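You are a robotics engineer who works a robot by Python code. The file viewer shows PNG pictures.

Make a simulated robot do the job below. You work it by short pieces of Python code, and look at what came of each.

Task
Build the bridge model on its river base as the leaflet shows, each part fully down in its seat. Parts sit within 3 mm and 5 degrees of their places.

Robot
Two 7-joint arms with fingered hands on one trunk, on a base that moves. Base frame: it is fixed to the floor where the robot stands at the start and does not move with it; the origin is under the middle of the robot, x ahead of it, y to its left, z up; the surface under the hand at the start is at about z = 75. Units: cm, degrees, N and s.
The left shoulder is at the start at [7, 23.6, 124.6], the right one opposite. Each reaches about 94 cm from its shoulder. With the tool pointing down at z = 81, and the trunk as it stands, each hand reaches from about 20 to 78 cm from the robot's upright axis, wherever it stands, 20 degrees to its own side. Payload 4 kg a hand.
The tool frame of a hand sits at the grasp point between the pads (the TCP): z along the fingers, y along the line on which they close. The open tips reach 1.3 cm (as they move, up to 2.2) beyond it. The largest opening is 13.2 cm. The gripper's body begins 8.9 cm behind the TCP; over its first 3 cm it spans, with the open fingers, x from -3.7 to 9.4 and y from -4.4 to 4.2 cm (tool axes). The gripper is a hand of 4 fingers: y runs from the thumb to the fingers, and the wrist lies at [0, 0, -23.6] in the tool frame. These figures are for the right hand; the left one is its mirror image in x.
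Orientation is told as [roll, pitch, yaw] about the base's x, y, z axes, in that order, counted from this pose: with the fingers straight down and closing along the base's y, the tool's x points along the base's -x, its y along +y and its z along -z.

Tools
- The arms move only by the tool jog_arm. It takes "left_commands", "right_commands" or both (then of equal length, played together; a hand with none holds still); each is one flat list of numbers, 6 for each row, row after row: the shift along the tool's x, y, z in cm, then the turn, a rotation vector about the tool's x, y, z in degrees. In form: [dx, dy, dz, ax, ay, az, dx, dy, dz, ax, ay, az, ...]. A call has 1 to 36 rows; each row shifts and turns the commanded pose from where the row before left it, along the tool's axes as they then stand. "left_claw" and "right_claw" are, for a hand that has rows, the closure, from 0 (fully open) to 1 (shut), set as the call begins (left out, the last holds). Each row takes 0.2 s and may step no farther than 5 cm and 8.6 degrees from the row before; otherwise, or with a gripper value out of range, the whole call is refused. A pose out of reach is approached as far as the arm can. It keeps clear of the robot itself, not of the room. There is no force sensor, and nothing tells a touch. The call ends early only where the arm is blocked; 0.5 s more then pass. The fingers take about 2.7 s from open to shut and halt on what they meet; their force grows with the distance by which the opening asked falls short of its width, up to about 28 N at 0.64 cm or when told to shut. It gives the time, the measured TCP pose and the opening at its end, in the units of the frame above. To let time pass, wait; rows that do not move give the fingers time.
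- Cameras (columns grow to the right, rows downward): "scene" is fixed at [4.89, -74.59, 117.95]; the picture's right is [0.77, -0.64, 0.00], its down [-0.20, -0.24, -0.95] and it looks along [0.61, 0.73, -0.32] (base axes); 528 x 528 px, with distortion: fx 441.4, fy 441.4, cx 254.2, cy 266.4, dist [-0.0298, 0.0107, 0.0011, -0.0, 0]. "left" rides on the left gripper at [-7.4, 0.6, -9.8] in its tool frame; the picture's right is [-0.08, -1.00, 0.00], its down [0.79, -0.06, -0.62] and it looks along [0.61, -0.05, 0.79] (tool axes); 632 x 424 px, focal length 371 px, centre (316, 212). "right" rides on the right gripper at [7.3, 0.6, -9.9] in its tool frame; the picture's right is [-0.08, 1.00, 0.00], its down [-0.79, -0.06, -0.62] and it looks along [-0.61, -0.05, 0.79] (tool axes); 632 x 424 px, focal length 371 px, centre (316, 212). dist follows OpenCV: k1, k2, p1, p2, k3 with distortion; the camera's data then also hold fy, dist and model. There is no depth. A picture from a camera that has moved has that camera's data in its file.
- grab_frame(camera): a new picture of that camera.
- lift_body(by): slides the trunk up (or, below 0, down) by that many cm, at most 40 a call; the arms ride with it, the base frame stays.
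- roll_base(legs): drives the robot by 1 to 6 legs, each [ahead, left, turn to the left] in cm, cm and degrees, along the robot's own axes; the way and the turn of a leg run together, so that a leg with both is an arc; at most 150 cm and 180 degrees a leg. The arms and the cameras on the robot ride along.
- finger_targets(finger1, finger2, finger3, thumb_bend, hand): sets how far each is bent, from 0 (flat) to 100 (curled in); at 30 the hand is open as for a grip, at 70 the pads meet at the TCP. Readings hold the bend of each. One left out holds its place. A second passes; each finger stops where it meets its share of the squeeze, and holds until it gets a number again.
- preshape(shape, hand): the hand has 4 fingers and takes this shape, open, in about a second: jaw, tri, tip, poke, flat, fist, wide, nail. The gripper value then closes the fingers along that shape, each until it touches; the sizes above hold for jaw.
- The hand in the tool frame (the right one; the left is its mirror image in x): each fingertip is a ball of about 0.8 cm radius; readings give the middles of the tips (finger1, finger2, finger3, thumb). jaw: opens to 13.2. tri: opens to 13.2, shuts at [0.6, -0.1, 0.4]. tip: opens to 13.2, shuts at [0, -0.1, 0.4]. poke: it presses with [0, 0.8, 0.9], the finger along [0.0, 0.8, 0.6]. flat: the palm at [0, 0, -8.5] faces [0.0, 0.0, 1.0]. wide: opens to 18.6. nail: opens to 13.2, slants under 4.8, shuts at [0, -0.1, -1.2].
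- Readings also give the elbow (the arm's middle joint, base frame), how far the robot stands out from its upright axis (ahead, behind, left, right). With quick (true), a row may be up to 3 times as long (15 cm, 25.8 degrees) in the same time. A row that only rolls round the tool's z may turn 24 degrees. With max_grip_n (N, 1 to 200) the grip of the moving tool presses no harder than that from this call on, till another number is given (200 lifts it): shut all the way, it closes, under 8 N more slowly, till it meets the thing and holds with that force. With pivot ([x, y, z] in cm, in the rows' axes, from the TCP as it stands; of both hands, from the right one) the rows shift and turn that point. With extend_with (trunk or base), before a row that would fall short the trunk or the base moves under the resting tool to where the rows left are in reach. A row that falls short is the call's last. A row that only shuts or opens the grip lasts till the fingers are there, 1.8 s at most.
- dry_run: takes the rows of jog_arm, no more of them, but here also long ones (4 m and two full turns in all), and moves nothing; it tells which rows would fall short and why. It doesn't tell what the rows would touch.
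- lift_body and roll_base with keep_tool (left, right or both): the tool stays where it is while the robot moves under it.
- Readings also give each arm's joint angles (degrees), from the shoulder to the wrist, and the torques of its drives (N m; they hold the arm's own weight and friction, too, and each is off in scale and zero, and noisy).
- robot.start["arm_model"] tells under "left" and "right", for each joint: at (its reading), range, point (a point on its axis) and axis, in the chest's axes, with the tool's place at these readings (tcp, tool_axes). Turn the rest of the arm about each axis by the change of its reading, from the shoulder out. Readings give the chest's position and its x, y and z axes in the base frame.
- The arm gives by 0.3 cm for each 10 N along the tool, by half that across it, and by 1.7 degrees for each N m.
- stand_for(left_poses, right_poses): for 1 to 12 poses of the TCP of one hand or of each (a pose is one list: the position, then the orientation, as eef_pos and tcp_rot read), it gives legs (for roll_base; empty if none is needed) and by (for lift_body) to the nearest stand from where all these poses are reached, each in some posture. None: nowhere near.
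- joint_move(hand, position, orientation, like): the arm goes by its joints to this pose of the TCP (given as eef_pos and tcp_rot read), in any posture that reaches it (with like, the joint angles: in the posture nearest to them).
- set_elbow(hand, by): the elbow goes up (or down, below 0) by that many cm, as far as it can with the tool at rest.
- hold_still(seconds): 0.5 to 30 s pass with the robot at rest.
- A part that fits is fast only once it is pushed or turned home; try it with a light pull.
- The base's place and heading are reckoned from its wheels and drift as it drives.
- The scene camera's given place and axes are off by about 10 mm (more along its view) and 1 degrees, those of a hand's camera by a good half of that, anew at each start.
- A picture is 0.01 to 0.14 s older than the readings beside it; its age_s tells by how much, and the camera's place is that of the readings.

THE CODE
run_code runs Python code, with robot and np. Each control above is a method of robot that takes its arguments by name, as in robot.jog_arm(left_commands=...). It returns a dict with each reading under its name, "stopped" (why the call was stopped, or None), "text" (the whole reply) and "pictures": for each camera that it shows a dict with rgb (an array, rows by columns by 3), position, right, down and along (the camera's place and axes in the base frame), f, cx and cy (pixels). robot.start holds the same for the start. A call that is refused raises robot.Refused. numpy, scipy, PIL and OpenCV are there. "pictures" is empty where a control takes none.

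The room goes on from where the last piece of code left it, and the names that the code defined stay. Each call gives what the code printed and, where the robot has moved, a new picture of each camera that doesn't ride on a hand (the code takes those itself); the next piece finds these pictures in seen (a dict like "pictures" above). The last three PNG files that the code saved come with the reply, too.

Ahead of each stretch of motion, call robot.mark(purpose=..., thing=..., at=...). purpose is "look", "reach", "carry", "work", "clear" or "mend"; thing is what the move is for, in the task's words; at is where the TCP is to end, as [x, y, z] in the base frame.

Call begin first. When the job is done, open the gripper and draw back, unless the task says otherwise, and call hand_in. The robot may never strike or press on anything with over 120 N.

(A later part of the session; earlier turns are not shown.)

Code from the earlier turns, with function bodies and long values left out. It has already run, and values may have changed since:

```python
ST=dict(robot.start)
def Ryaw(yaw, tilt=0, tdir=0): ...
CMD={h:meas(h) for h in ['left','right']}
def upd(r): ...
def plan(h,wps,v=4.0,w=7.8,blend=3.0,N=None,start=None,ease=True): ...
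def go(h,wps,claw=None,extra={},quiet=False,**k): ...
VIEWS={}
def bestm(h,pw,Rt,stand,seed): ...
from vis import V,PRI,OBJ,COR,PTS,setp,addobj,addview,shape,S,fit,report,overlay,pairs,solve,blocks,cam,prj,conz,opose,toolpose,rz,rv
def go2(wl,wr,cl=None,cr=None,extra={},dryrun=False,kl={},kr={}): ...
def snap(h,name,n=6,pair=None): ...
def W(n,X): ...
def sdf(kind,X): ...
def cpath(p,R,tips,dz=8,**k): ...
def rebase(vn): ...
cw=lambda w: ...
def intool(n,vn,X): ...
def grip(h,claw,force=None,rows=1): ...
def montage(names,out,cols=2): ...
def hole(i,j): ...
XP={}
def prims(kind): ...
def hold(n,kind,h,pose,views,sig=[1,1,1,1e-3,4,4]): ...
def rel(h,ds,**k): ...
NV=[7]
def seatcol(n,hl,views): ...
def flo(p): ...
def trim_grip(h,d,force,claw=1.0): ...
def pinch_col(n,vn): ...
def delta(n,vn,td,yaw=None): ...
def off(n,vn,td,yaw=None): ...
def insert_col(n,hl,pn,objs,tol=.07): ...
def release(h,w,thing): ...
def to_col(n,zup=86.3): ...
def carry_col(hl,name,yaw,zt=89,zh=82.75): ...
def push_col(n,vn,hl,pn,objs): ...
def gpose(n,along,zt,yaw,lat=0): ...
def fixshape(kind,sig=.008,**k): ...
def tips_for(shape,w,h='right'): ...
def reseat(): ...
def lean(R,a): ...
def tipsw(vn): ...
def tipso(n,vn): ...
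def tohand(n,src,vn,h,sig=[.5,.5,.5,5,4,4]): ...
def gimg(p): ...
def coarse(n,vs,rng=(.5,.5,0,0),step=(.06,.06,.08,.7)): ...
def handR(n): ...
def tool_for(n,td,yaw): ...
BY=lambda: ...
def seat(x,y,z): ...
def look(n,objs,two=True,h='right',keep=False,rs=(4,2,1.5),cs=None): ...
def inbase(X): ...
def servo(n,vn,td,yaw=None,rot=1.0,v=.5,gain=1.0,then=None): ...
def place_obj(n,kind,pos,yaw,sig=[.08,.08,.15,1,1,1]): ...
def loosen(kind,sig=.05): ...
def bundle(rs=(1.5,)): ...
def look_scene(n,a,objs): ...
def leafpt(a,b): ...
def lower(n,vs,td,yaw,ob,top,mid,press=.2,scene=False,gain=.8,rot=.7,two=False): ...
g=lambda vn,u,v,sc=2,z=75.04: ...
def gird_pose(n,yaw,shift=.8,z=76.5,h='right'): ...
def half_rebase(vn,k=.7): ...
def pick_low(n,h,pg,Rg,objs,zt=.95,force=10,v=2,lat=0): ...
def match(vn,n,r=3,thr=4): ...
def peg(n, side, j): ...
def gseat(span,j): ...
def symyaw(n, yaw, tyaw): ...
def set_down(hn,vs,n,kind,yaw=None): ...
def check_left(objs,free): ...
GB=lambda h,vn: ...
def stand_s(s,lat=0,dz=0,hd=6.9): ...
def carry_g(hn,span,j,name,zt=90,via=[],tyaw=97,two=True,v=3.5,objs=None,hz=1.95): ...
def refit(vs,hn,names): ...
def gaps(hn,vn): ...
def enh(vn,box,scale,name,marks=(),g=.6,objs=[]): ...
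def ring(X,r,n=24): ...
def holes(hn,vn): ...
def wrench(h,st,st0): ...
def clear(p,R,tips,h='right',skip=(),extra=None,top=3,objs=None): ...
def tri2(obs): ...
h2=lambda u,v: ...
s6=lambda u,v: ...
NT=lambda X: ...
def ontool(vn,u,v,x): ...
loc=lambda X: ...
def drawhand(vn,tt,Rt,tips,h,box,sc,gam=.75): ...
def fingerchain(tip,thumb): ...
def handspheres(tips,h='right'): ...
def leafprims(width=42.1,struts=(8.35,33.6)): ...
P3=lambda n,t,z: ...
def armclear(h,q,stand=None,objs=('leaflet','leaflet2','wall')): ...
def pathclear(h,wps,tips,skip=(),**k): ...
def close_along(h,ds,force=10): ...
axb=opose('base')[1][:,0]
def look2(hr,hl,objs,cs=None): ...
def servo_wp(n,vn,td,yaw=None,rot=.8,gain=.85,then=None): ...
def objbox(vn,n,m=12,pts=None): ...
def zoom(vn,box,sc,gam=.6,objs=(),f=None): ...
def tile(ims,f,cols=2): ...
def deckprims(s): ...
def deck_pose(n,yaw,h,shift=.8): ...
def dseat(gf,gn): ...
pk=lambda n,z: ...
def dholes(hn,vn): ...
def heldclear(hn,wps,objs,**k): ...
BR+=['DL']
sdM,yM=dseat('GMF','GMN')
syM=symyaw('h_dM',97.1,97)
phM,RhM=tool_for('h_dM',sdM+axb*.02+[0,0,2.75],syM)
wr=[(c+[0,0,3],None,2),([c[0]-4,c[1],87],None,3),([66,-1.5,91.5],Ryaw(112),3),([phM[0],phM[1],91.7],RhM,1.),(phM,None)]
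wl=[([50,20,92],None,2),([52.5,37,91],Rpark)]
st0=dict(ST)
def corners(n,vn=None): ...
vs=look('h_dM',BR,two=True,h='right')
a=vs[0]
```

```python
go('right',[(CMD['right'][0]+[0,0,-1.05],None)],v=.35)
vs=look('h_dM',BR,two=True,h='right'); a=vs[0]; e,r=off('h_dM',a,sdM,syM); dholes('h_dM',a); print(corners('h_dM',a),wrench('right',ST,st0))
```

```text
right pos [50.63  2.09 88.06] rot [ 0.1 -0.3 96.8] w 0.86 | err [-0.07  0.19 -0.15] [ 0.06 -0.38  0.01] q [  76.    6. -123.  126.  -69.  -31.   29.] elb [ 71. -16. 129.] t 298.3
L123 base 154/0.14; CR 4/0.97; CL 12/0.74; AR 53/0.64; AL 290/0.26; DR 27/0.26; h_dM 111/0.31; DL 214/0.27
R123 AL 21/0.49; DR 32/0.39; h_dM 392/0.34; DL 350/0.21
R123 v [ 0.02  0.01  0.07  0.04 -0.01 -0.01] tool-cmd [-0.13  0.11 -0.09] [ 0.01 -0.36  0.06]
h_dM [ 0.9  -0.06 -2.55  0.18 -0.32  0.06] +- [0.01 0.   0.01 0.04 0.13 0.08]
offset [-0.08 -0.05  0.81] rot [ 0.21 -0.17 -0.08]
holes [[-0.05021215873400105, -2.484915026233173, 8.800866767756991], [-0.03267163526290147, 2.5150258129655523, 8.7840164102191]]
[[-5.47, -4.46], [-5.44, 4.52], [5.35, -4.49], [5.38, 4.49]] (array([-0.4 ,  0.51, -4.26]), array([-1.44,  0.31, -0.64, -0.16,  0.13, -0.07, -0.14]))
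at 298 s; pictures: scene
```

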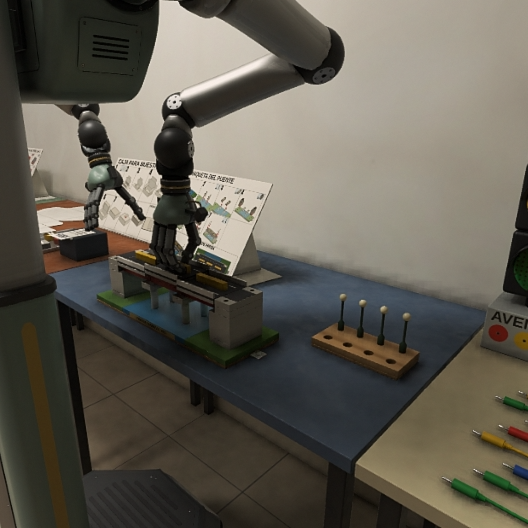

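```python
st0=dict(ST)
go('right',servo_wp('h_dM',a,sdM+[0,0,.8],syM,gain=.9,rot=0,then=np.array([0,0,-.47])),v=.25,w=3)
vs=look('h_dM',BR,two=True,h='right'); a=vs[0]; e,r=off('h_dM',a,sdM,syM); dholes('h_dM',a); print(corners('h_dM',a),wrench('right',ST,st0))
```

```text
right servo d [ 0.07  0.05 -0.01] rot [-0.  0.  0.]
right pos [50.71  2.03 87.78] rot [ 0.2 -0.2 96.9] w 0.88 | err [-0.06  0.09  0.05] [-0.05 -0.29  0.11] q [  76.    6. -124.  126.  -68.  -32.   28.] elb [ 71. -16. 129.] t 299.2
L124 base 154/0.13; CR 2/0.57; CL 12/0.78; AR 51/0.64; AL 293/0.25; DR 25/0.35; h_dM 108/0.38; DL 228/0.29
R124 DR 34/0.54; h_dM 381/0.34; DL 311/0.17
R124 v [-0.02  0.05 -0.08 -0.03 -0.   -0.06] tool-cmd [-0.09  0.15 -0.04] [-0.06 -0.35  0.08]
h_dM [ 0.89 -0.07 -2.54  0.47  0.01  0.31] +- [0.01 0.   0.01 0.03 0.13 0.08]
offset [0.04 0.03 0.38] rot [-0.14  0.14  0.24]
holes [[0.02531558483283933, -2.609515845602165, 8.350470203945227], [0.014928009356080959, 2.3904545357131153, 8.364191874602701]]
[[-5.4, 4.37], [-5.38, -4.61], [5.42, 4.39], [5.44, -4.59]] (array([ 0.08, -0.09,  1.79]), array([ 0.45, -0.14,  0.53, -0.06,  0.  ,  0.05,  0.12]))
at 299 s; pictures: scene
```

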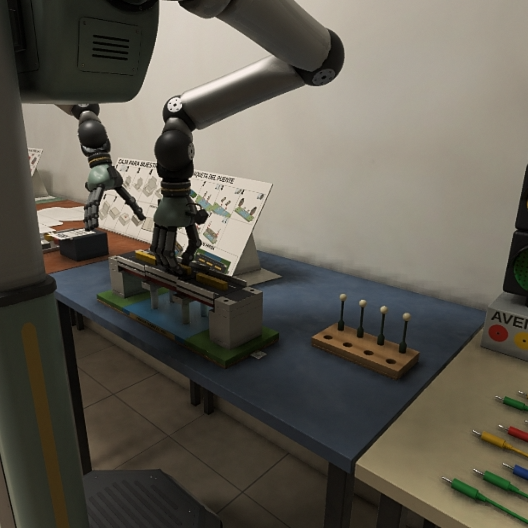

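```python
robot.mark(purpose="work",thing="middle deck: press home",at=flo(CMD['right'][0]-[0,0,.4]))
go('right',[(CMD['right'][0]+[-.02,0,-.46],None)],v=.25)
vs=look('h_dM',BR,two=True,h='right'); a=vs[0]; e,r=off('h_dM',a,sdM,syM); dholes('h_dM',a); print(corners('h_dM',a),wrench('right',ST,st0))
overlay(a,'a.png',None,2,objs=[]); sn='S%d'%NV[0]; snap('scene',sn,10); zoom(sn,(95,235,280,350),9,.7,f='b.png');
```

```text
right pos [50.7   2.07 87.31] rot [ 0.  -0.2 96.8] w 0.95 | err [-0.05  0.13  0.04] [-0.03 -0.49  0.01] q [  75.    6. -124.  125.  -68.  -32.   28.] elb [ 71. -16. 128.] t 300.2
L125 base 155/0.15; CR 3/0.85; CL 10/0.91; AR 51/0.73; AL 293/0.26; DR 25/0.29; h_dM 86/0.35; DL 216/0.27
R125 DR 65/0.47; h_dM 409/0.29; DL 306/0.19
R125 v [ 0.03  0.04 -0.01 -0.06  0.02 -0.06] tool-cmd [-0.12  0.19  0.04] [-0.03 -0.44 -0.  ]
h_dM [ 0.89 -0.06 -2.5   0.44  0.15  0.31] +- [0.01 0.   0.01 0.03 0.13 0.07]
offset [-0.01  0.06  0.04] rot [-0.14  0.19  0.13]
holes [[0.05760074297913239, -2.5681634194475, 8.012954343264857], [0.05753857812823265, 2.4318059005190378, 8.030469922868667]]
[[-5.35, -4.56], [-5.35, 4.42], [5.47, -4.56], [5.47, 4.42]] (array([-0.19,  0.17, -3.4 ]), array([-0.52, -1.2 , -0.21, -1.07,  0.  ,  0.12, -0.02]))
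at 300 s; pictures: scene, a.png, b.png
```

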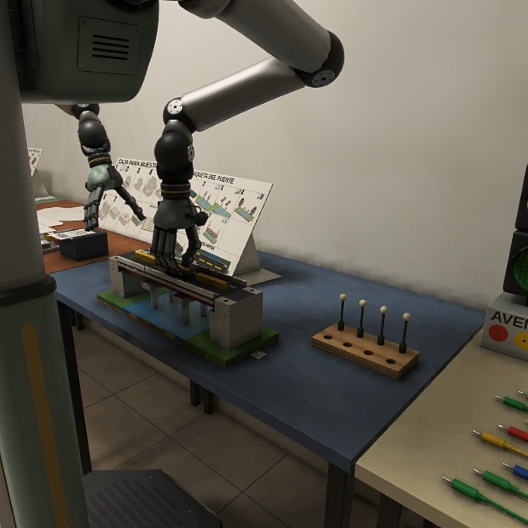

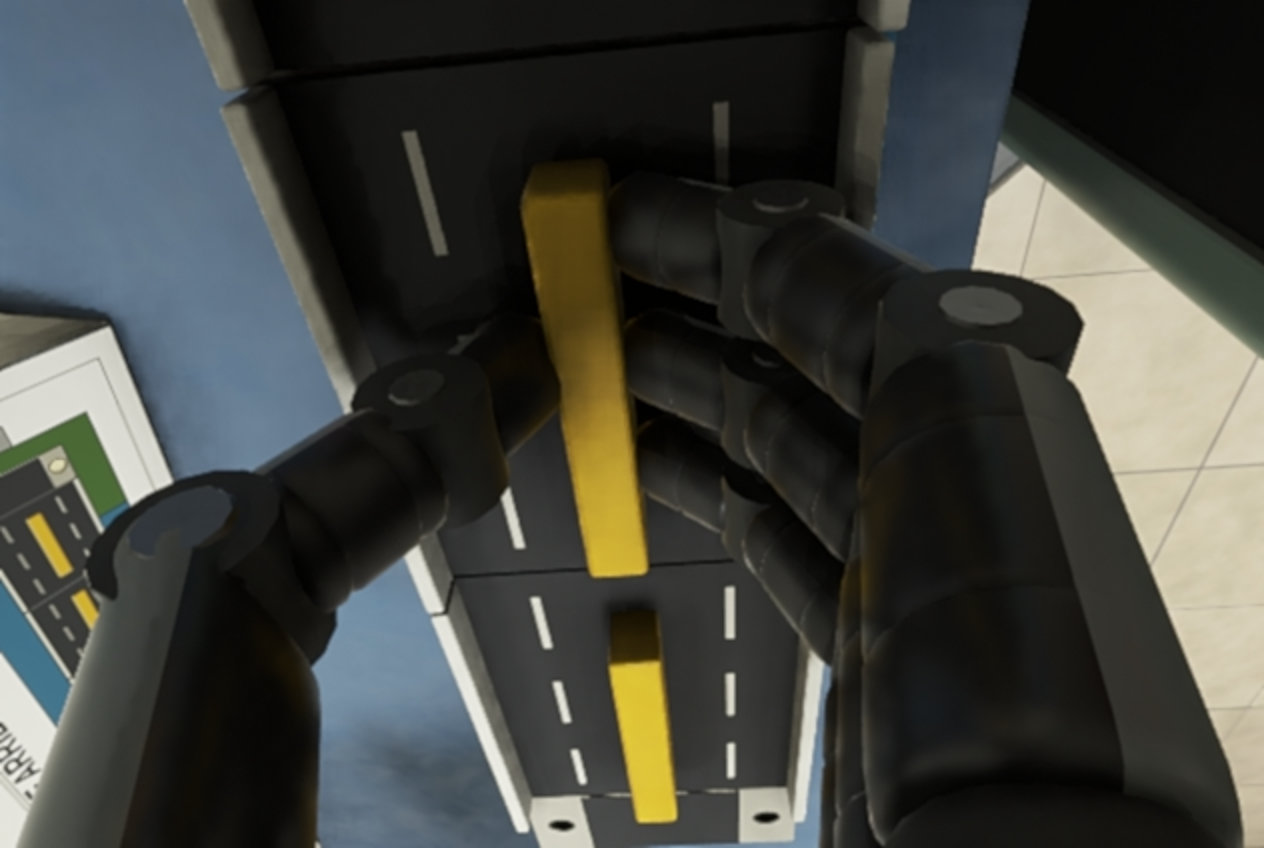

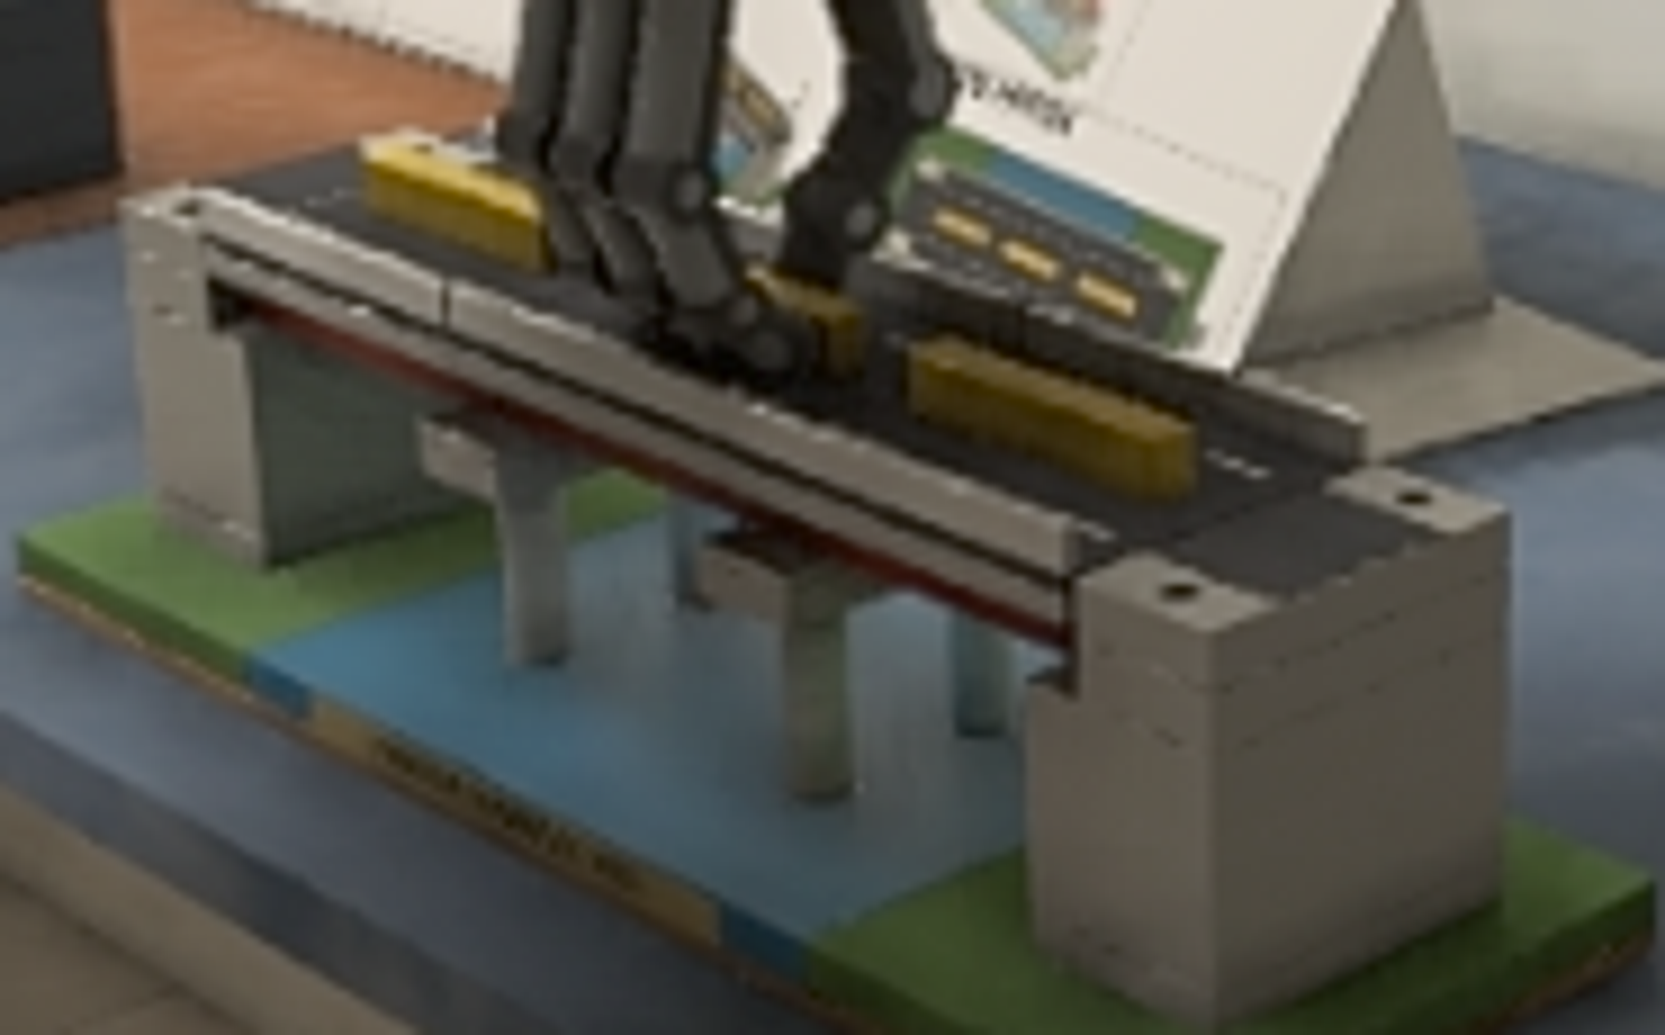

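```python
import types
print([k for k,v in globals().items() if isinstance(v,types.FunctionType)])
print(S('lamp'),S('abut'),S('rack'),V['o_rack'])
for n in ['l1','l2','l3','l4']: print(n,V['o_'+n],OBJ[n]['views'])
for k in OBJ:
    if k.startswith('h_') or OBJ[k]['hand']: print(k,OBJ[k]['kind'],V['o_'+k])
cand=[]
for vn in VIEWS:
    if vn[0]=='R':
        c=cam(vn); X=W('l2',[0,0,3]); q=prj(c,X); d=np.linalg.norm(X-c[0])
        if 20<q[0]<610 and 20<q[1]<380 and (X-c[0])@c[1][:,2]>0: cand.append((round(d,1),vn,np.round(q).tolist()))
print(sorted(cand)[:10])
```

```text
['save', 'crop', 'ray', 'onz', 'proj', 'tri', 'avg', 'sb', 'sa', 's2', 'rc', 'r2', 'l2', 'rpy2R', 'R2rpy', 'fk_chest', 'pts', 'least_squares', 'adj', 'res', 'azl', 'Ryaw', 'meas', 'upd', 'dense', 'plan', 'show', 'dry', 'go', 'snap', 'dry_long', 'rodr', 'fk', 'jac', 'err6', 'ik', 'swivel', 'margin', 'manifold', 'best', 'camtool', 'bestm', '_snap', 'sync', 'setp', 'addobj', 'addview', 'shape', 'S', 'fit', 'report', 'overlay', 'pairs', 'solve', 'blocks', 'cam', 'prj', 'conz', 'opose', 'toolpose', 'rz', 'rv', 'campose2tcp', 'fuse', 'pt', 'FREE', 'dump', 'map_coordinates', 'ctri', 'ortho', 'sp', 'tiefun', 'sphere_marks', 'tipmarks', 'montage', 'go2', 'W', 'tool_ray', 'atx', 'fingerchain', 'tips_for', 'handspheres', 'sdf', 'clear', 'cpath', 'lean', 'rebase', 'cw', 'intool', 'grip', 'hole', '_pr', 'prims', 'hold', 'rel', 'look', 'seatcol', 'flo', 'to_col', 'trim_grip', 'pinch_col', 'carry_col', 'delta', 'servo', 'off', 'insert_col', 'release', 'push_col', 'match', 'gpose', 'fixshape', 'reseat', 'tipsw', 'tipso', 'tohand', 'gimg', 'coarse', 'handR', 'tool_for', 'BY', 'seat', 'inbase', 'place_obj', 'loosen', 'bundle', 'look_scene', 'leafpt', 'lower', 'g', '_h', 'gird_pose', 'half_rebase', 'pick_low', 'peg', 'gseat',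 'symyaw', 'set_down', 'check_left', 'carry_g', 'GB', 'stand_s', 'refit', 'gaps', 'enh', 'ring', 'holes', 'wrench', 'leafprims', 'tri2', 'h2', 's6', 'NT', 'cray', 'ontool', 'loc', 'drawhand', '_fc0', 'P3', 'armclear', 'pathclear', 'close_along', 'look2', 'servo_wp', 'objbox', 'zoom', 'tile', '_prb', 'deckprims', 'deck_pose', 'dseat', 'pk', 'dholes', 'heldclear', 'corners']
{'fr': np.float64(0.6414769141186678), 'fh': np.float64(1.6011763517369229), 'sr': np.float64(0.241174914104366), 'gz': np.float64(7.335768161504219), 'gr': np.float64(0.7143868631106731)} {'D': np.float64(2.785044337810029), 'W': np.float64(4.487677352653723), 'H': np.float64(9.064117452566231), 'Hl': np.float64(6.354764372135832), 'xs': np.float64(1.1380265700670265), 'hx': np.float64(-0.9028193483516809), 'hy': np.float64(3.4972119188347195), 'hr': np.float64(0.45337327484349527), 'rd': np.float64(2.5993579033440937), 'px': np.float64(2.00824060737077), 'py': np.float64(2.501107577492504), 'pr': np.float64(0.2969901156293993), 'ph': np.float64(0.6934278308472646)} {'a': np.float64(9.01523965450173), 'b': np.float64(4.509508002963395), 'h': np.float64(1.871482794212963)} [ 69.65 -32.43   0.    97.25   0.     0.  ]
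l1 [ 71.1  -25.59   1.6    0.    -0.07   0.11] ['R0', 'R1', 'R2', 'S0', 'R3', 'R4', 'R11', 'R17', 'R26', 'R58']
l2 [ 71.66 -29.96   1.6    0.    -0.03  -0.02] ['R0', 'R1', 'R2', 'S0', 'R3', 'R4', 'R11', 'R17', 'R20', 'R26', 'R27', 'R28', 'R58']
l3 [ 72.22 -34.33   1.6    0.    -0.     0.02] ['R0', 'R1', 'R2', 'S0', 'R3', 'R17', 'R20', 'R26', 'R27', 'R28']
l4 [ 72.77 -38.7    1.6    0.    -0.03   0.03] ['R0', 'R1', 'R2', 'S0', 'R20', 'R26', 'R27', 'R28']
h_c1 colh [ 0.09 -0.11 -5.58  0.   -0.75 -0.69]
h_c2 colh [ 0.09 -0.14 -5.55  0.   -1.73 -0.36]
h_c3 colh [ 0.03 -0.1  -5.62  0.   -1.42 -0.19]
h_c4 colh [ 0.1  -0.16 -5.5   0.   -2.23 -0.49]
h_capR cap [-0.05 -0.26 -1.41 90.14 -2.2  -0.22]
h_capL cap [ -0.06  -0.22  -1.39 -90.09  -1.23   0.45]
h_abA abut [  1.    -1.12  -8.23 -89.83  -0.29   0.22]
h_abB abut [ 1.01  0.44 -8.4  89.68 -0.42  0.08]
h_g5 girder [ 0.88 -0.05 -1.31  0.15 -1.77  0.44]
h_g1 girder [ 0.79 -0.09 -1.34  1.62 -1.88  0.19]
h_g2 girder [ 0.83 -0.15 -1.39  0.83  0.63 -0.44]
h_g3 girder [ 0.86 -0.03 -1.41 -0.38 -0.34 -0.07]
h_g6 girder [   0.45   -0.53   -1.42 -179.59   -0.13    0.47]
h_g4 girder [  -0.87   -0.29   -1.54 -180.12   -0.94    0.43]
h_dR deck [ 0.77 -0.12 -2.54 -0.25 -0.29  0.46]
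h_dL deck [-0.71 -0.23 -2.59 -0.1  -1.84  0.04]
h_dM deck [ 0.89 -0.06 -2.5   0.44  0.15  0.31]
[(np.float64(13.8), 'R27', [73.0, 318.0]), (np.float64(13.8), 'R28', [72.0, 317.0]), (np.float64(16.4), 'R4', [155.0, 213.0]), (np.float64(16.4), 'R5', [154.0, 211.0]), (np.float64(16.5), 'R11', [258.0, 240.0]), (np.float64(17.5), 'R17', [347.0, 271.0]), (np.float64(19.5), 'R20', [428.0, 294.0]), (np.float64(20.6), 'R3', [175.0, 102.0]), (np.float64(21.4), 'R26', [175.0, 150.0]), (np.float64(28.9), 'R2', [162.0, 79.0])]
at 300 s; pictures: none, as the robot has not moved
```

```python
print(XP['colh'](S('colh')),S('colh'))
zoom('R27',(0,130,260,424),4,.55,objs=['l1','l2','l3','l4'],f='a.png'); zoom('R20',(330,120,560,400),4,.55,objs=[],f='b.png')
best=[]
Xl=W('leaflet',[8.0,14,13.5])
for vn in VIEWS:
    if vn[0] in 'LR':
        c=cam(vn); q=prj(c,Xl); d=np.linalg.norm(Xl-c[0])
        if 30<q[0]<600 and 30<q[1]<380 and (Xl-c[0])@c[1][:,2]>0 and c[0][0]<76: best.append((round(float(d),1),vn,np.round(q).tolist()))
print(sorted(best)[:8])
```

```text
[('cyl', 0, 0, np.float64(0.8), 0, np.float64(6.027284699869067), 'tsb'), ('cyl', 0, 0, np.float64(0.40517241755927946), np.float64(6.027284699869067), np.float64(6.72725637336641), 's')] {'r': np.float64(0.8), 'L': np.float64(6.027284699869067), 'sr': np.float64(0.40517241755927946), 'sh': np.float64(0.699971673497344)}
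[(31.8, 'L3', [78.0, 124.0]), (37.8, 'L120', [561.0, 295.0]), (37.8, 'L121', [561.0, 295.0]), (37.8, 'L122', [561.0, 295.0]), (37.8, 'L123', [561.0, 295.0]), (37.8, 'L124', [561.0, 295.0]), (37.8, 'L125', [561.0, 295.0]), (39.0, 'L2', [219.0, 223.0])]
at 300 s; pictures: a.png, b.png
```

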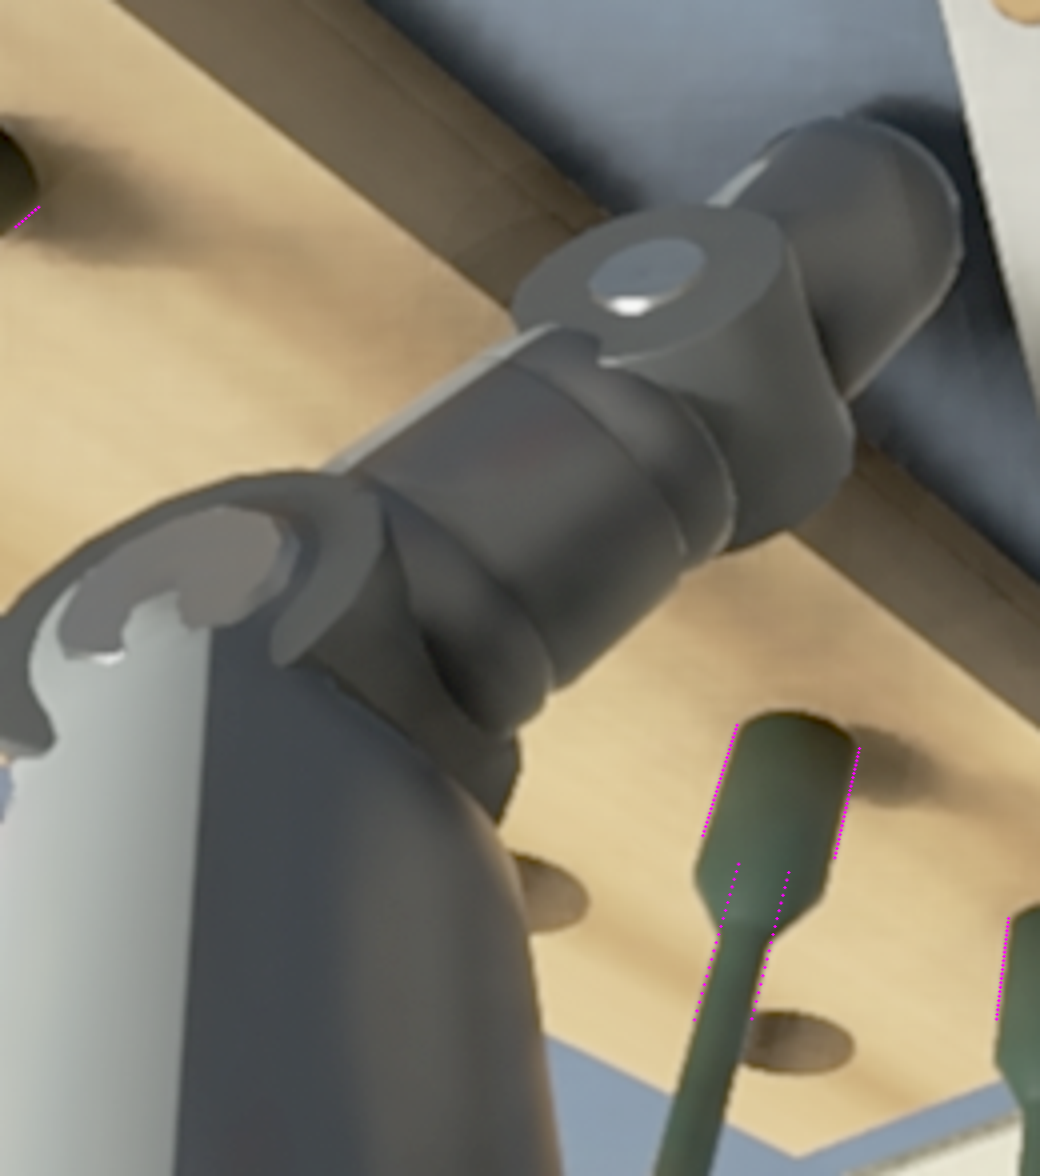

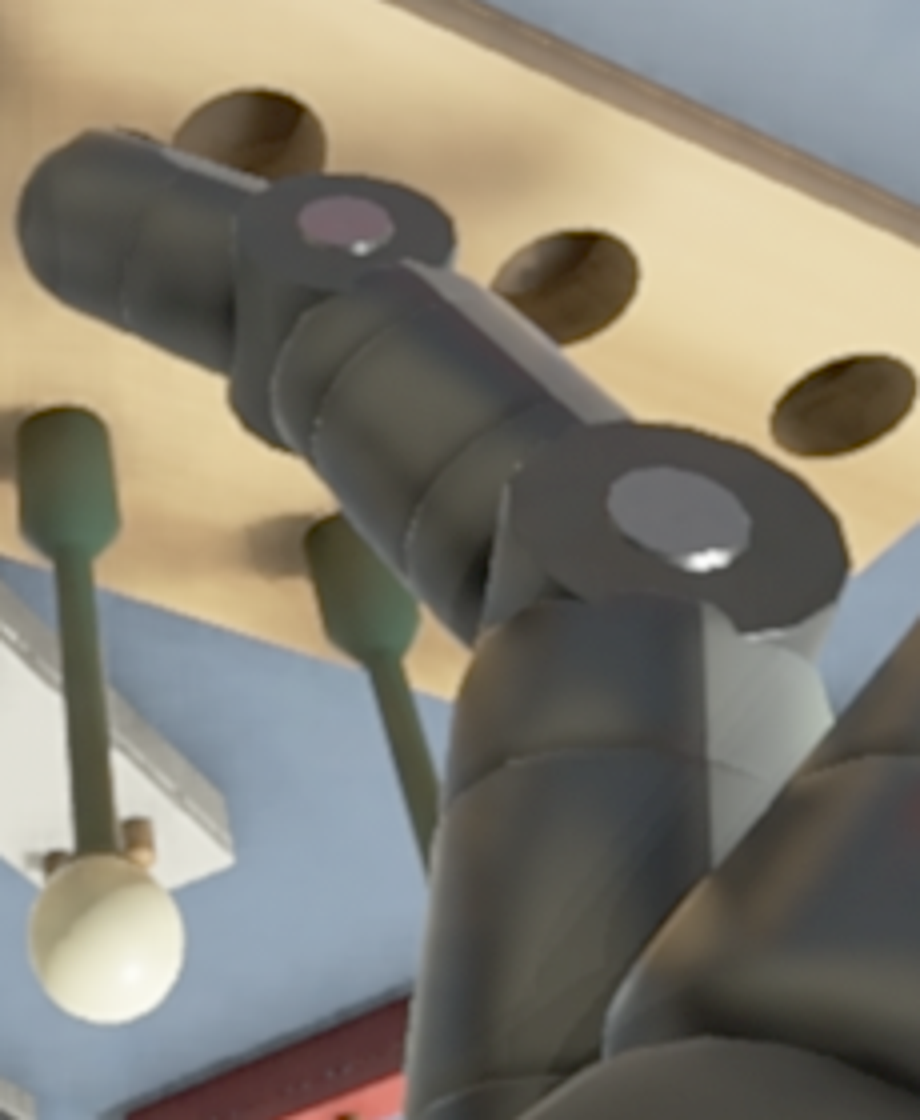

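```python
shape('lamp2',sig=.15,fr=.63,fh=1.6,ch=.55,sr=.24,gz=7.06,gr=.71,pr=.40,pl=1.0)
def lampprims(s,pin=False):
    P=[('cyl',0,0,s['fr'],0,s['fh'],'sb'),('cyl',0,0,s['sr'],s['fh']+s['ch'],s['gz']-s['gr'],'s'),('sph',np.array([0,0,s['gz']]),s['gr'])]
    if pin: P.append(('cyl',0,0,s['pr'],-s['pl'],0,'sb'))
    return P
XP['lamp2']=lampprims
LM=['l1','l2','l3','l4']; hr=float(S('rack')['h'])
for n in LM:
    vw=OBJ[n]['views']; addobj(n,'lamp2',[*V['o_'+n][:2],hr,0,0,0],vw,fix=[.3,.3,.02,1e-2,1.5,1.5])
fit(pairs(None,LM),['o_'+n for n in LM]+['s_lamp2'],rs=(2,1.5,1.5)); print({k:round(float(v),3) for k,v in S('lamp2').items()})
for n in LM: print(n,V['o_'+n])
set_down('h_dM',[a],'DM','deck'); BR+=['DM']
def lhole(A,j):
    s=S('abut'); P=[W(A,[s['hx'],k*s['hy'],s['H']]) for k in(-1,1)]; P.sort(key=lambda X:inbase(X)[1]); return P[0 if j<0 else 1]
HL={'LF':lhole('AL',-1),'LN':lhole('AL',1),'RF':lhole('AR',-1),'RN':lhole('AR',1)}
for k,X in HL.items():
    print(k,X,inbase(X)); addobj('L'+k,'lamp2',[X[0],X[1],X[2]-V['zt'][0],0,0,0],[],fix=[.05,.05,.05,1e-2,2,2])
print([k for k in VIEWS if k[0]=='R' and 'tip' in str(VIEWS[k]['st'].get('right_shape'))][:30]); print(VIEWS['R11']['tips'],VIEWS['R12']['tips'],VIEWS['R11']['st']['right_width'],VIEWS['R12']['st']['right_width'])
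for k,X in HL.items():
    other='L'+k[0]+('N' if k[1]=='F' else 'F'); row=[]
    for yaw in range(-30,200,15):
        R=Ryaw(yaw); p=X+[0,0,1.55]; c=cpath(p,R,tips_for('tip',2.3,'right'),dz=8,h='right',objs=['DR','DL',other]); c=dict(c); c.pop('table',0)
        row.append('%d:%.1f/%.1f'%(yaw,min(c.get('DR',9),c.get('DL',9)),c.get(other,9)))
    print(k,' '.join(row))
```

```text
{'fr': 0.642, 'fh': 1.6, 'ch': 0.55, 'sr': 0.24, 'gz': 7.063, 'gr': 0.714, 'pr': 0.4, 'pl': 1.0}
l1 [ 71.1  -25.59   1.87   0.    -0.07   0.1 ]
l2 [ 71.66 -29.96   1.87   0.    -0.03  -0.02]
l3 [ 72.21 -34.33   1.87   0.    -0.03   0.06]
l4 [ 72.77 -38.7    1.87   0.    -0.04   0.04]
LF [51.68 21.84 85.92] [18.59 -3.53  9.13]
LN [44.75 20.94 85.93] [18.57  3.47  9.14]
RF [ 56.38 -15.01  85.91] [-18.57  -3.55   9.12]
RN [ 49.44 -15.88  85.91] [-18.56   3.45   9.12]
['R3', 'R4', 'R5', 'R6', 'R7', 'R8', 'R9', 'R10', 'R11', 'R12', 'R13', 'R14', 'R15', 'R16', 'R17', 'R18', 'R19', 'R20', 'R21', 'R22', 'R23', 'R24', 'R25']
[[ 2.31 10.14 -1.23]
 [ 0.06  1.97  0.5 ]
 [-2.37 10.1  -1.02]
 [ 0.01 -2.23  0.29]] [[ 2.37  7.93  0.4 ]
 [ 0.05  1.31  0.56]
 [-2.36  8.78  0.06]
 [ 0.05 -1.47  0.35]] 2.4 1.19
LF -30:0.3/3.8 -15:0.2/3.4 0:-0.0/2.5 15:-0.6/2.4 30:-0.7/2.8 45:-0.4/1.9 60:0.2/0.3 75:0.7/-1.2 90:1.2/-0.1 105:1.3/-0.1 120:0.9/-1.2 135:0.5/0.3 150:0.3/1.8 165:0.2/3.2 180:0.1/4.2 195:-0.4/4.2
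LN -30:-0.4/1.9 -15:-0.8/3.2 0:-0.6/4.2 15:-0.1/4.2 30:0.2/4.2 45:0.3/3.8 60:0.5/2.5 75:0.8/1.0 90:1.2/-0.2 105:1.3/-0.2 120:0.8/1.0 135:0.3/2.5 150:-0.3/3.8 165:-0.6/3.4 180:-0.5/2.6 195:0.1/2.4
RF -30:-0.2/3.8 -15:-0.7/3.4 0:-0.6/2.5 15:-0.0/2.4 30:0.2/2.9 45:0.1/1.8 60:0.6/0.3 75:0.6/-1.2 90:1.1/-0.1 105:1.3/-0.2 120:0.8/-1.1 135:0.3/0.3 150:-0.3/1.9 165:-0.7/3.2 180:-0.7/4.2 195:-0.2/4.2
RN -30:0.3/1.9 -15:0.2/3.2 0:0.1/4.2 15:-0.3/4.2 30:-0.6/4.2 45:-0.3/3.8 60:0.3/2.5 75:0.8/0.9 90:1.3/-0.2 105:1.3/-0.2 120:0.8/1.0 135:0.5/2.5 150:0.3/3.8 165:0.2/3.4 180:0.1/2.6 195:-0.5/2.4
at 300 s; pictures: none, as the robot has not moved
```

```python
seed=[72,31,-123,135,-69,-40,10]
for k,X in HL.items():
    for dz in (14,20):
        out=[]
        for yaw in (52,97,142):
            out.append([ (round(float(m)),None if q is None else int(q[6])) for m,q in [bestm('right',X+[0,0,z],Ryaw(yaw),(28,3.33,7,dz),seed) for z in (1.5,9.3)]])
        print(k,dz,out)
for dz in (14,20): print('rack',dz,[round(float(bestm('right',W(n,[0,0,1.55]),Ryaw(97),(28,3.33,7,dz),seed)[0])) for n in ('l1','l4')])
for n in LM:
    row=[]
    for yaw in range(40,160,15):
        c=cpath(W(n,[0,0,1.55]),Ryaw(yaw),tips_for('tip',2.4,'right'),dz=8,h='right',objs=[m for m in LM if m!=n]); row.append('%d:%.1f'%(yaw,[v for k,v in c if k!='table'][0]))
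    print(n,' '.join(row))
```

```text
LF 14 [[(4, 62), (3, 73)], [(5, 18), (3, 28)], [(5, -26), (3, -16)]]
LF 20 [[(7, 50), (4, 66)], [(7, 5), (4, 20)], [(7, -39), (4, -24)]]
LN 14 [[(1, 73), (-2, 84)], [(0, 29), (-2, 39)], [(1, -16), (-2, -5)]]
LN 20 [[(4, 60), (-1, 76)], [(3, 15), (0, 31)], [(3, -27), (0, -13)]]
RF 14 [[(12, 29), (0, 45)], [(12, -14), (0, 0)], [(12, -60), (0, -44)]]
RF 20 [[(22, 16), (9, 33)], [(22, -28), (9, -11)], [(22, -73), (9, -56)]]
RN 14 [[(5, 34), (-9, 58)], [(5, -10), (-9, 13)], [(5, -55), (-9, -31)]]
RN 20 [[(16, 14), (2, 41)], [(16, -30), (2, -3)], [(16, -74), (2, -48)]]
rack 14 [34, 38]
rack 20 [39, 43]
l1 40:0.7 55:1.6 70:2.2 85:2.5 100:2.4 115:2.5 130:1.5 145:0.7
l2 40:0.2 55:0.9 70:1.9 85:2.5 100:2.4 115:2.5 130:1.5 145:0.7
l3 40:0.2 55:0.9 70:1.9 85:2.5 100:2.5 115:2.5 130:1.5 145:0.7
l4 40:0.2 55:0.9 70:1.9 85:2.5 100:2.5 115:2.5 130:2.0 145:1.2
at 300 s; pictures: none, as the robot has not moved
```

```python
for k in ['R3','R4','R5','R6','R10','R11','R12','R16','R17','R18','R20','R21','R25']: print(k,VIEWS[k]['st']['right_bend'],np.round(VIEWS[k]['tips'][[0,2]],1).tolist(),VIEWS[k]['st']['right_width'])
fw=rz(7.0)[:,0]; lf=rz(7.0)[:,1]
for back,lat in [(10,0),(14,0),(18,0),(14,6),(18,6)]:
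    c=np.array([28,3.33,0])-fw*back+lf*lat; stn=(c[0],c[1],7.0,14)
    m={k:[round(float(bestm('right',X+[0,0,z],Ryaw(97),stn,seed)[0])) for z in (1.5,9.3)] for k,X in HL.items()}
    print(back,lat,m,'rack',[round(float(bestm('right',W(n,[0,0,1.55]),Ryaw(97),stn,seed)[0])) for n in ('l1','l4')])
```

```text
R3 [1.0, 61.0, 4.0, 60.0] [[2.3, 10.2, -1.2], [-2.4, 10.0, -0.9]] 3.03
R4 [1.0, 63.0, 1.0, 63.0] [[2.3, 10.2, -1.1], [-2.3, 10.3, -1.2]] 2.39
R5 [15.0, 67.0, 14.0, 66.0] [[2.3, 8.8, 0.0], [-2.3, 9.0, -0.4]] 1.18
R6 [18.0, 67.0, 26.0, 66.0] [[2.3, 8.4, 0.2], [-2.3, 8.0, 0.4]] 1.18
R10 [18.0, 67.0, 26.0, 66.0] [[2.3, 8.4, 0.2], [-2.3, 7.8, 0.4]] 1.12
R11 [2.0, 63.0, 2.0, 63.0] [[2.3, 10.1, -1.2], [-2.4, 10.1, -1.0]] 2.4
R12 [26.0, 67.0, 17.0, 66.0] [[2.4, 7.9, 0.4], [-2.4, 8.8, 0.1]] 1.19
R16 [25.0, 67.0, 17.0, 66.0] [[2.4, 7.9, 0.4], [-2.4, 8.8, 0.1]] 1.2
R17 [1.0, 63.0, 1.0, 62.0] [[2.3, 10.3, -1.2], [-2.4, 10.1, -1.1]] 2.49
R18 [27.0, 67.0, 27.0, 66.0] [[2.2, 7.7, 0.5], [-2.4, 7.7, 0.4]] 1.29
R20 [2.0, 63.0, 0.0, 62.0] [[2.3, 10.2, -1.2], [-2.3, 10.3, -1.2]] 2.51
R21 [24.0, 67.0, 15.0, 66.0] [[2.3, 8.0, 0.3], [-2.4, 8.8, -0.2]] 1.39
R25 [24.0, 67.0, 15.0, 66.0] [[2.3, 8.0, 0.3], [-2.4, 8.8, -0.2]] 1.41
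10 0 {'LF': [8, 7], 'LN': [6, 5], 'RF': [24, 15], 'RN': [15, 4]} rack [32, 34]
14 0 {'LF': [8, 8], 'LN': [7, 7], 'RF': [24, 21], 'RN': [20, 10]} rack [32, 34]
18 0 {'LF': [7, 8], 'LN': [8, 8], 'RF': [25, 22], 'RN': [24, 16]} rack [32, 33]
14 6 {'LF': [16, 16], 'LN': [15, 14], 'RF': [27, 20], 'RN': [21, 10]} rack [33, 33]
18 6 {'LF': [15, 16], 'LN': [16, 15], 'RF': [26, 21], 'RN': [26, 17]} rack [32, 17]
at 300 s; pictures: none, as the robot has not moved
```

```python
release('right',2.5,'middle deck'); go('right',[(CMD['right'][0]+[0,0,3.5],None)],v=2)
vs=look(None,BR,two=True,h='right'); a=vs[0]
for n in ['DL','DR']: OBJ[n]['views']=[v for v in OBJ[n]['views'] if v in ('R110','L119',a,vs[1])]
fit(pairs(vs)+[('R110','DR'),('L119','DR'),('L119','DL')],['v_'+v for v in vs]+['o_DM'],rs=(2,1.5)); report(pairs(vs))
for n in ['DR','DM','DL']: print(n,inbase(W(n,[0,0,0])),V['o_'+n][3:])
overlay(a,'a.png',None,1.6)
def lamp_pose(n,yaw=97):
    R=Ryaw(yaw); p=W(n,[0,0,1.05])-R@[0,-.08,.52]; return p,R
p1,R1_=lamp_pose('l1'); c=CMD['right'][0]
wr=[([60,-8,91.5],None,4),([p1[0]-1,p1[1]+1.5,89.5],R1_,2),(p1+[0,0,8.6],R1_)]
print(p1,pathclear('right',wr,tips_for('tip',2.4,'right')),clear(c,CMD['right'][1],tips_for('jaw',13.2,'right')),cpath(p1,R1_,tips_for('tip',2.4,'right'),dz=8.6))
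print(robot.dry_run(right_commands=plan('right',wr+[(p1,None)])[0].ravel().tolist())['text'])
```

```text
right pos [50.69  2.1  87.28] rot [ 0.  -0.2 96.8] w 3.21 | err [-0.06  0.16  0.01] [-0.03 -0.49  0.01] q [  75.    6. -124.  125.  -68.  -32.   28.] elb [ 71. -16. 128.] t 301.7
[[2.36, 2.33, 0.42], [-0.05, 2.22, 0.46], [-2.34, 2.35, 0.49], [0.05, -2.39, 0.3]] [61.0, 62.0, 61.0, 60.0]
right pos [50.78  2.05 90.69] rot [ 0.  -0.2 96.8] w 2.47 | err [ 0.03  0.11 -0.08] [-0.03 -0.49  0.01] q [  79.    5. -120.  130.  -72.  -28.   33.] elb [ 72. -16. 131.] t 302.8
R126 base 5/0.71; AL 147/0.18; DR 13/0.39; DL 452/0.22; DM 284/0.77
L126 base 153/0.23; CR 2/1.23; CL 9/0.95; AR 64/0.74; AL 295/0.26; DR 63/0.65; DL 215/0.26; DM 116/0.57
R126 v [ 0.07  0.06  0.06 -0.13  0.05  0.23] tool-cmd [-0.    0.13  0.  ] [-0.12 -0.35  0.26]
R126 base 5/0.19; AL 147/0.17; DR 29/0.84; DL 451/0.22; DM 514/0.31
L126 base 155/0.16; CR 5/1.44; CL 8/0.78; AR 66/0.55; AL 295/0.26; DR 64/0.34; DL 217/0.27; DM 109/0.31
DR [-10.95   0.06   8.06] [97.01 -0.29 -0.16]
DM [0.03 0.03 8.02] [96.8  -0.2   0.16]
DL [11.02 -0.04  8.03] [97.15 -0.02  0.06]
[ 71.02 -25.6   78.48] (11, [('l1', (1.77, 10)), ('DM', (2.09, 0)), ('DR', (2.71, 1)), ('l2', (3.92, 10)), ('AR', (4.46, 7))]) [('DM', 3.5), ('DR', 4.05), ('DL', 5.3)] [('rack', 0.2), ('l1', 0.43), ('table', 2.07)]
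every row is in reach
right fingertips at the last pose, as now bent (base frame): [[69.2, -28.1, 78.0], [68.8, -25.8, 78.0], [68.7, -23.5, 78.0], [73.2, -25.3, 78.1]]
at 303 s; pictures: scene, a.png
```

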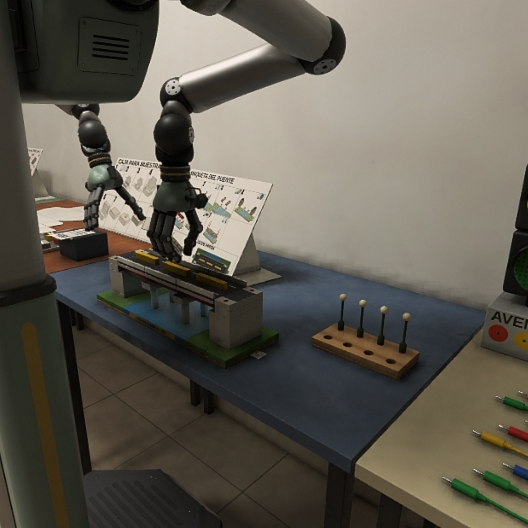

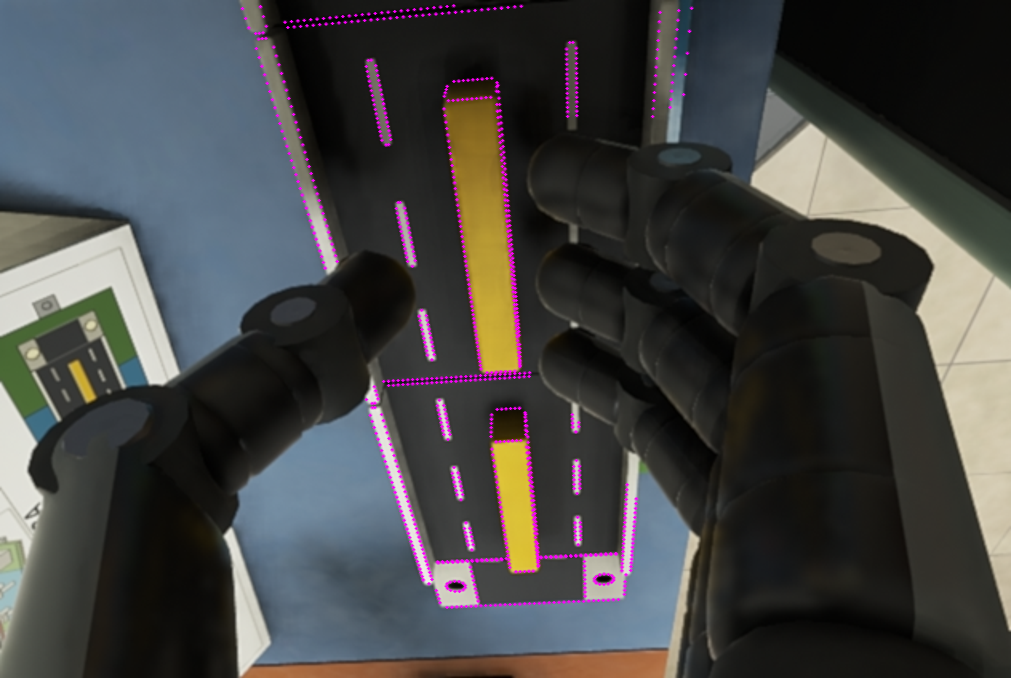

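```python
robot.mark(purpose="reach",thing="first lamp",at=flo(p1))
r=upd(robot.preshape(shape='tip',hand='right'))
go('right',wr,claw=cw(2.5))
RK=['rack']+LM
vr=look(None,RK,two=False,h='right'); print(tipso('l1',vr[0]),ST['right_width'])
overlay(vr[0],'a.png',None,2)
```

```text
right pos [ 71.   -25.59  87.09] rot [ 0.   0.  96.9] w 2.53 | err [-0.02  0.01  0.01] [ 0.   0.  -0.1] q [  84.   62. -123.  112.  -55.  -16.  -44.] elb [ 59. -46. 134.] t 306.4
R127 rack 91/0.11; l1 114/0.16; l2 43/0.31
R127 v [ 0.01  0.02  0.05  0.03  0.02 -0.01] tool-cmd [-0.12  0.04  0.03] [ 0.04  0.08 -0.06]
[[ -9.96  -3.49  11.42]
 [ -1.75  -0.19   9.91]
 [-10.41   1.06  11.19]
 [  2.02   0.24   9.87]] 2.53
at 306 s; pictures: scene, a.png
```

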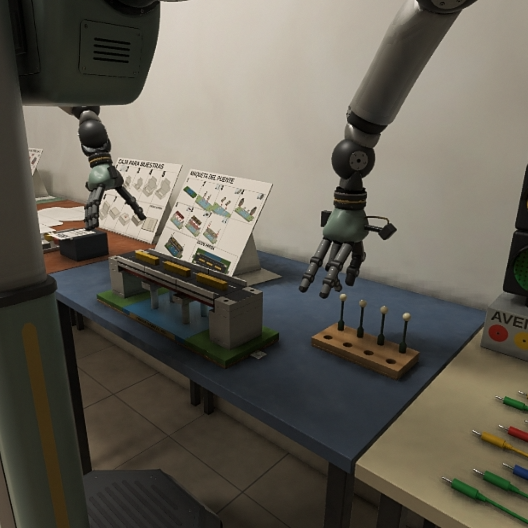

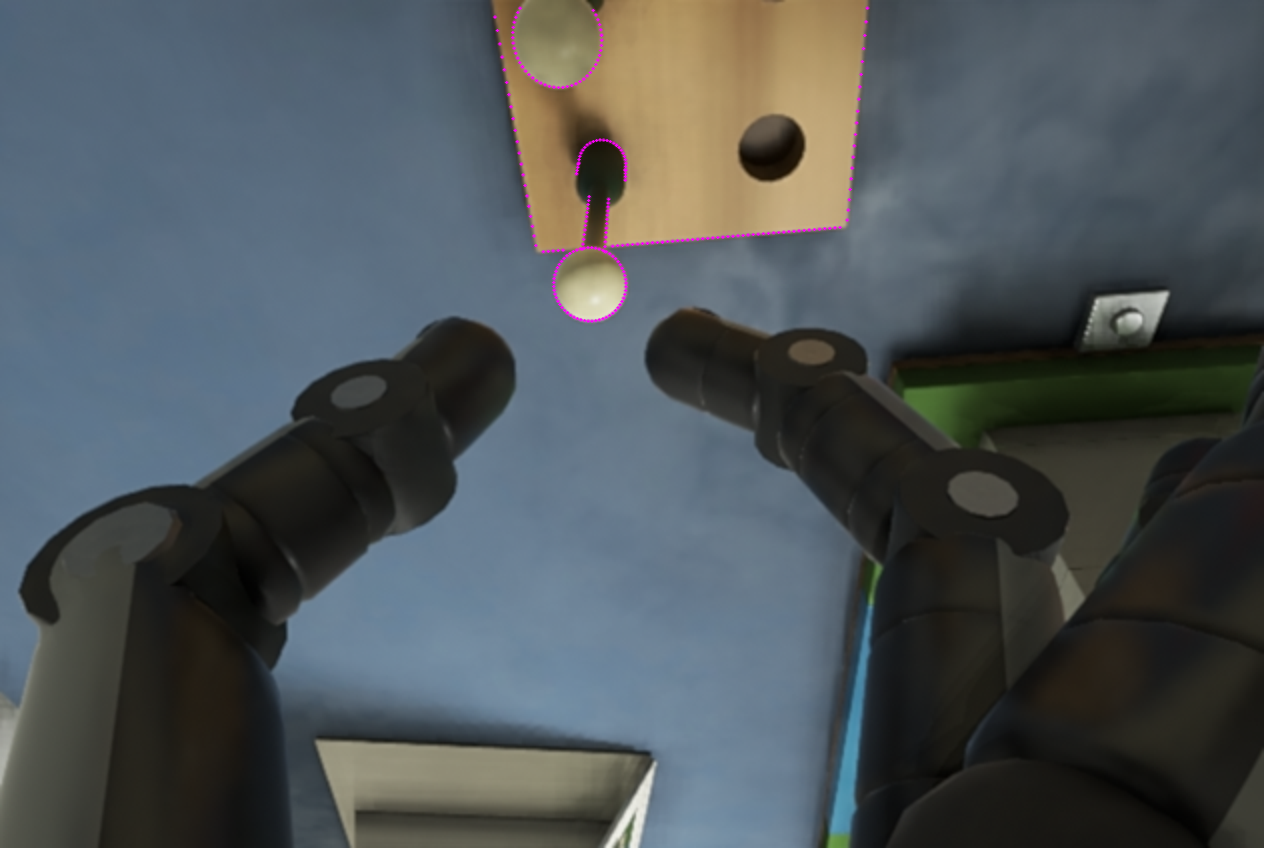

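```python
half_rebase(vr[0],.7)
go('right',[(p1+[0,0,6],R1_,1),(p1+[0,0,.05],None)],v=2.2)
vr=look(None,RK,two=False,h='right'); print(tipso('l1',vr[0]),ST['right_width'])
overlay(vr[0],'a.png',None,2)
```

```text
right pos [ 71.06 -25.62  78.49] rot [ 0.1  0.  96.8] w 2.54 | err [ 0.04 -0.02 -0.04] [-0.01  0.1  -0.2 ] q [  73.   54. -125.   99.  -43.  -17.  -49.] elb [ 62. -43. 130.] t 308.0
R128 rack 52/0.13; l1 168/0.19; l2 116/0.28
R128 v [ 0.03  0.07  0.03  0.    0.02 -0.02] tool-cmd [ 0.03  0.06 -0.01] [-0.02  0.08 -0.17]
[[-10.01  -3.39   2.9 ]
 [ -1.98  -0.16   1.16]
 [-10.47   1.16   2.81]
 [  2.18   0.27   1.28]] 2.54
at 308 s; pictures: scene, a.png
```

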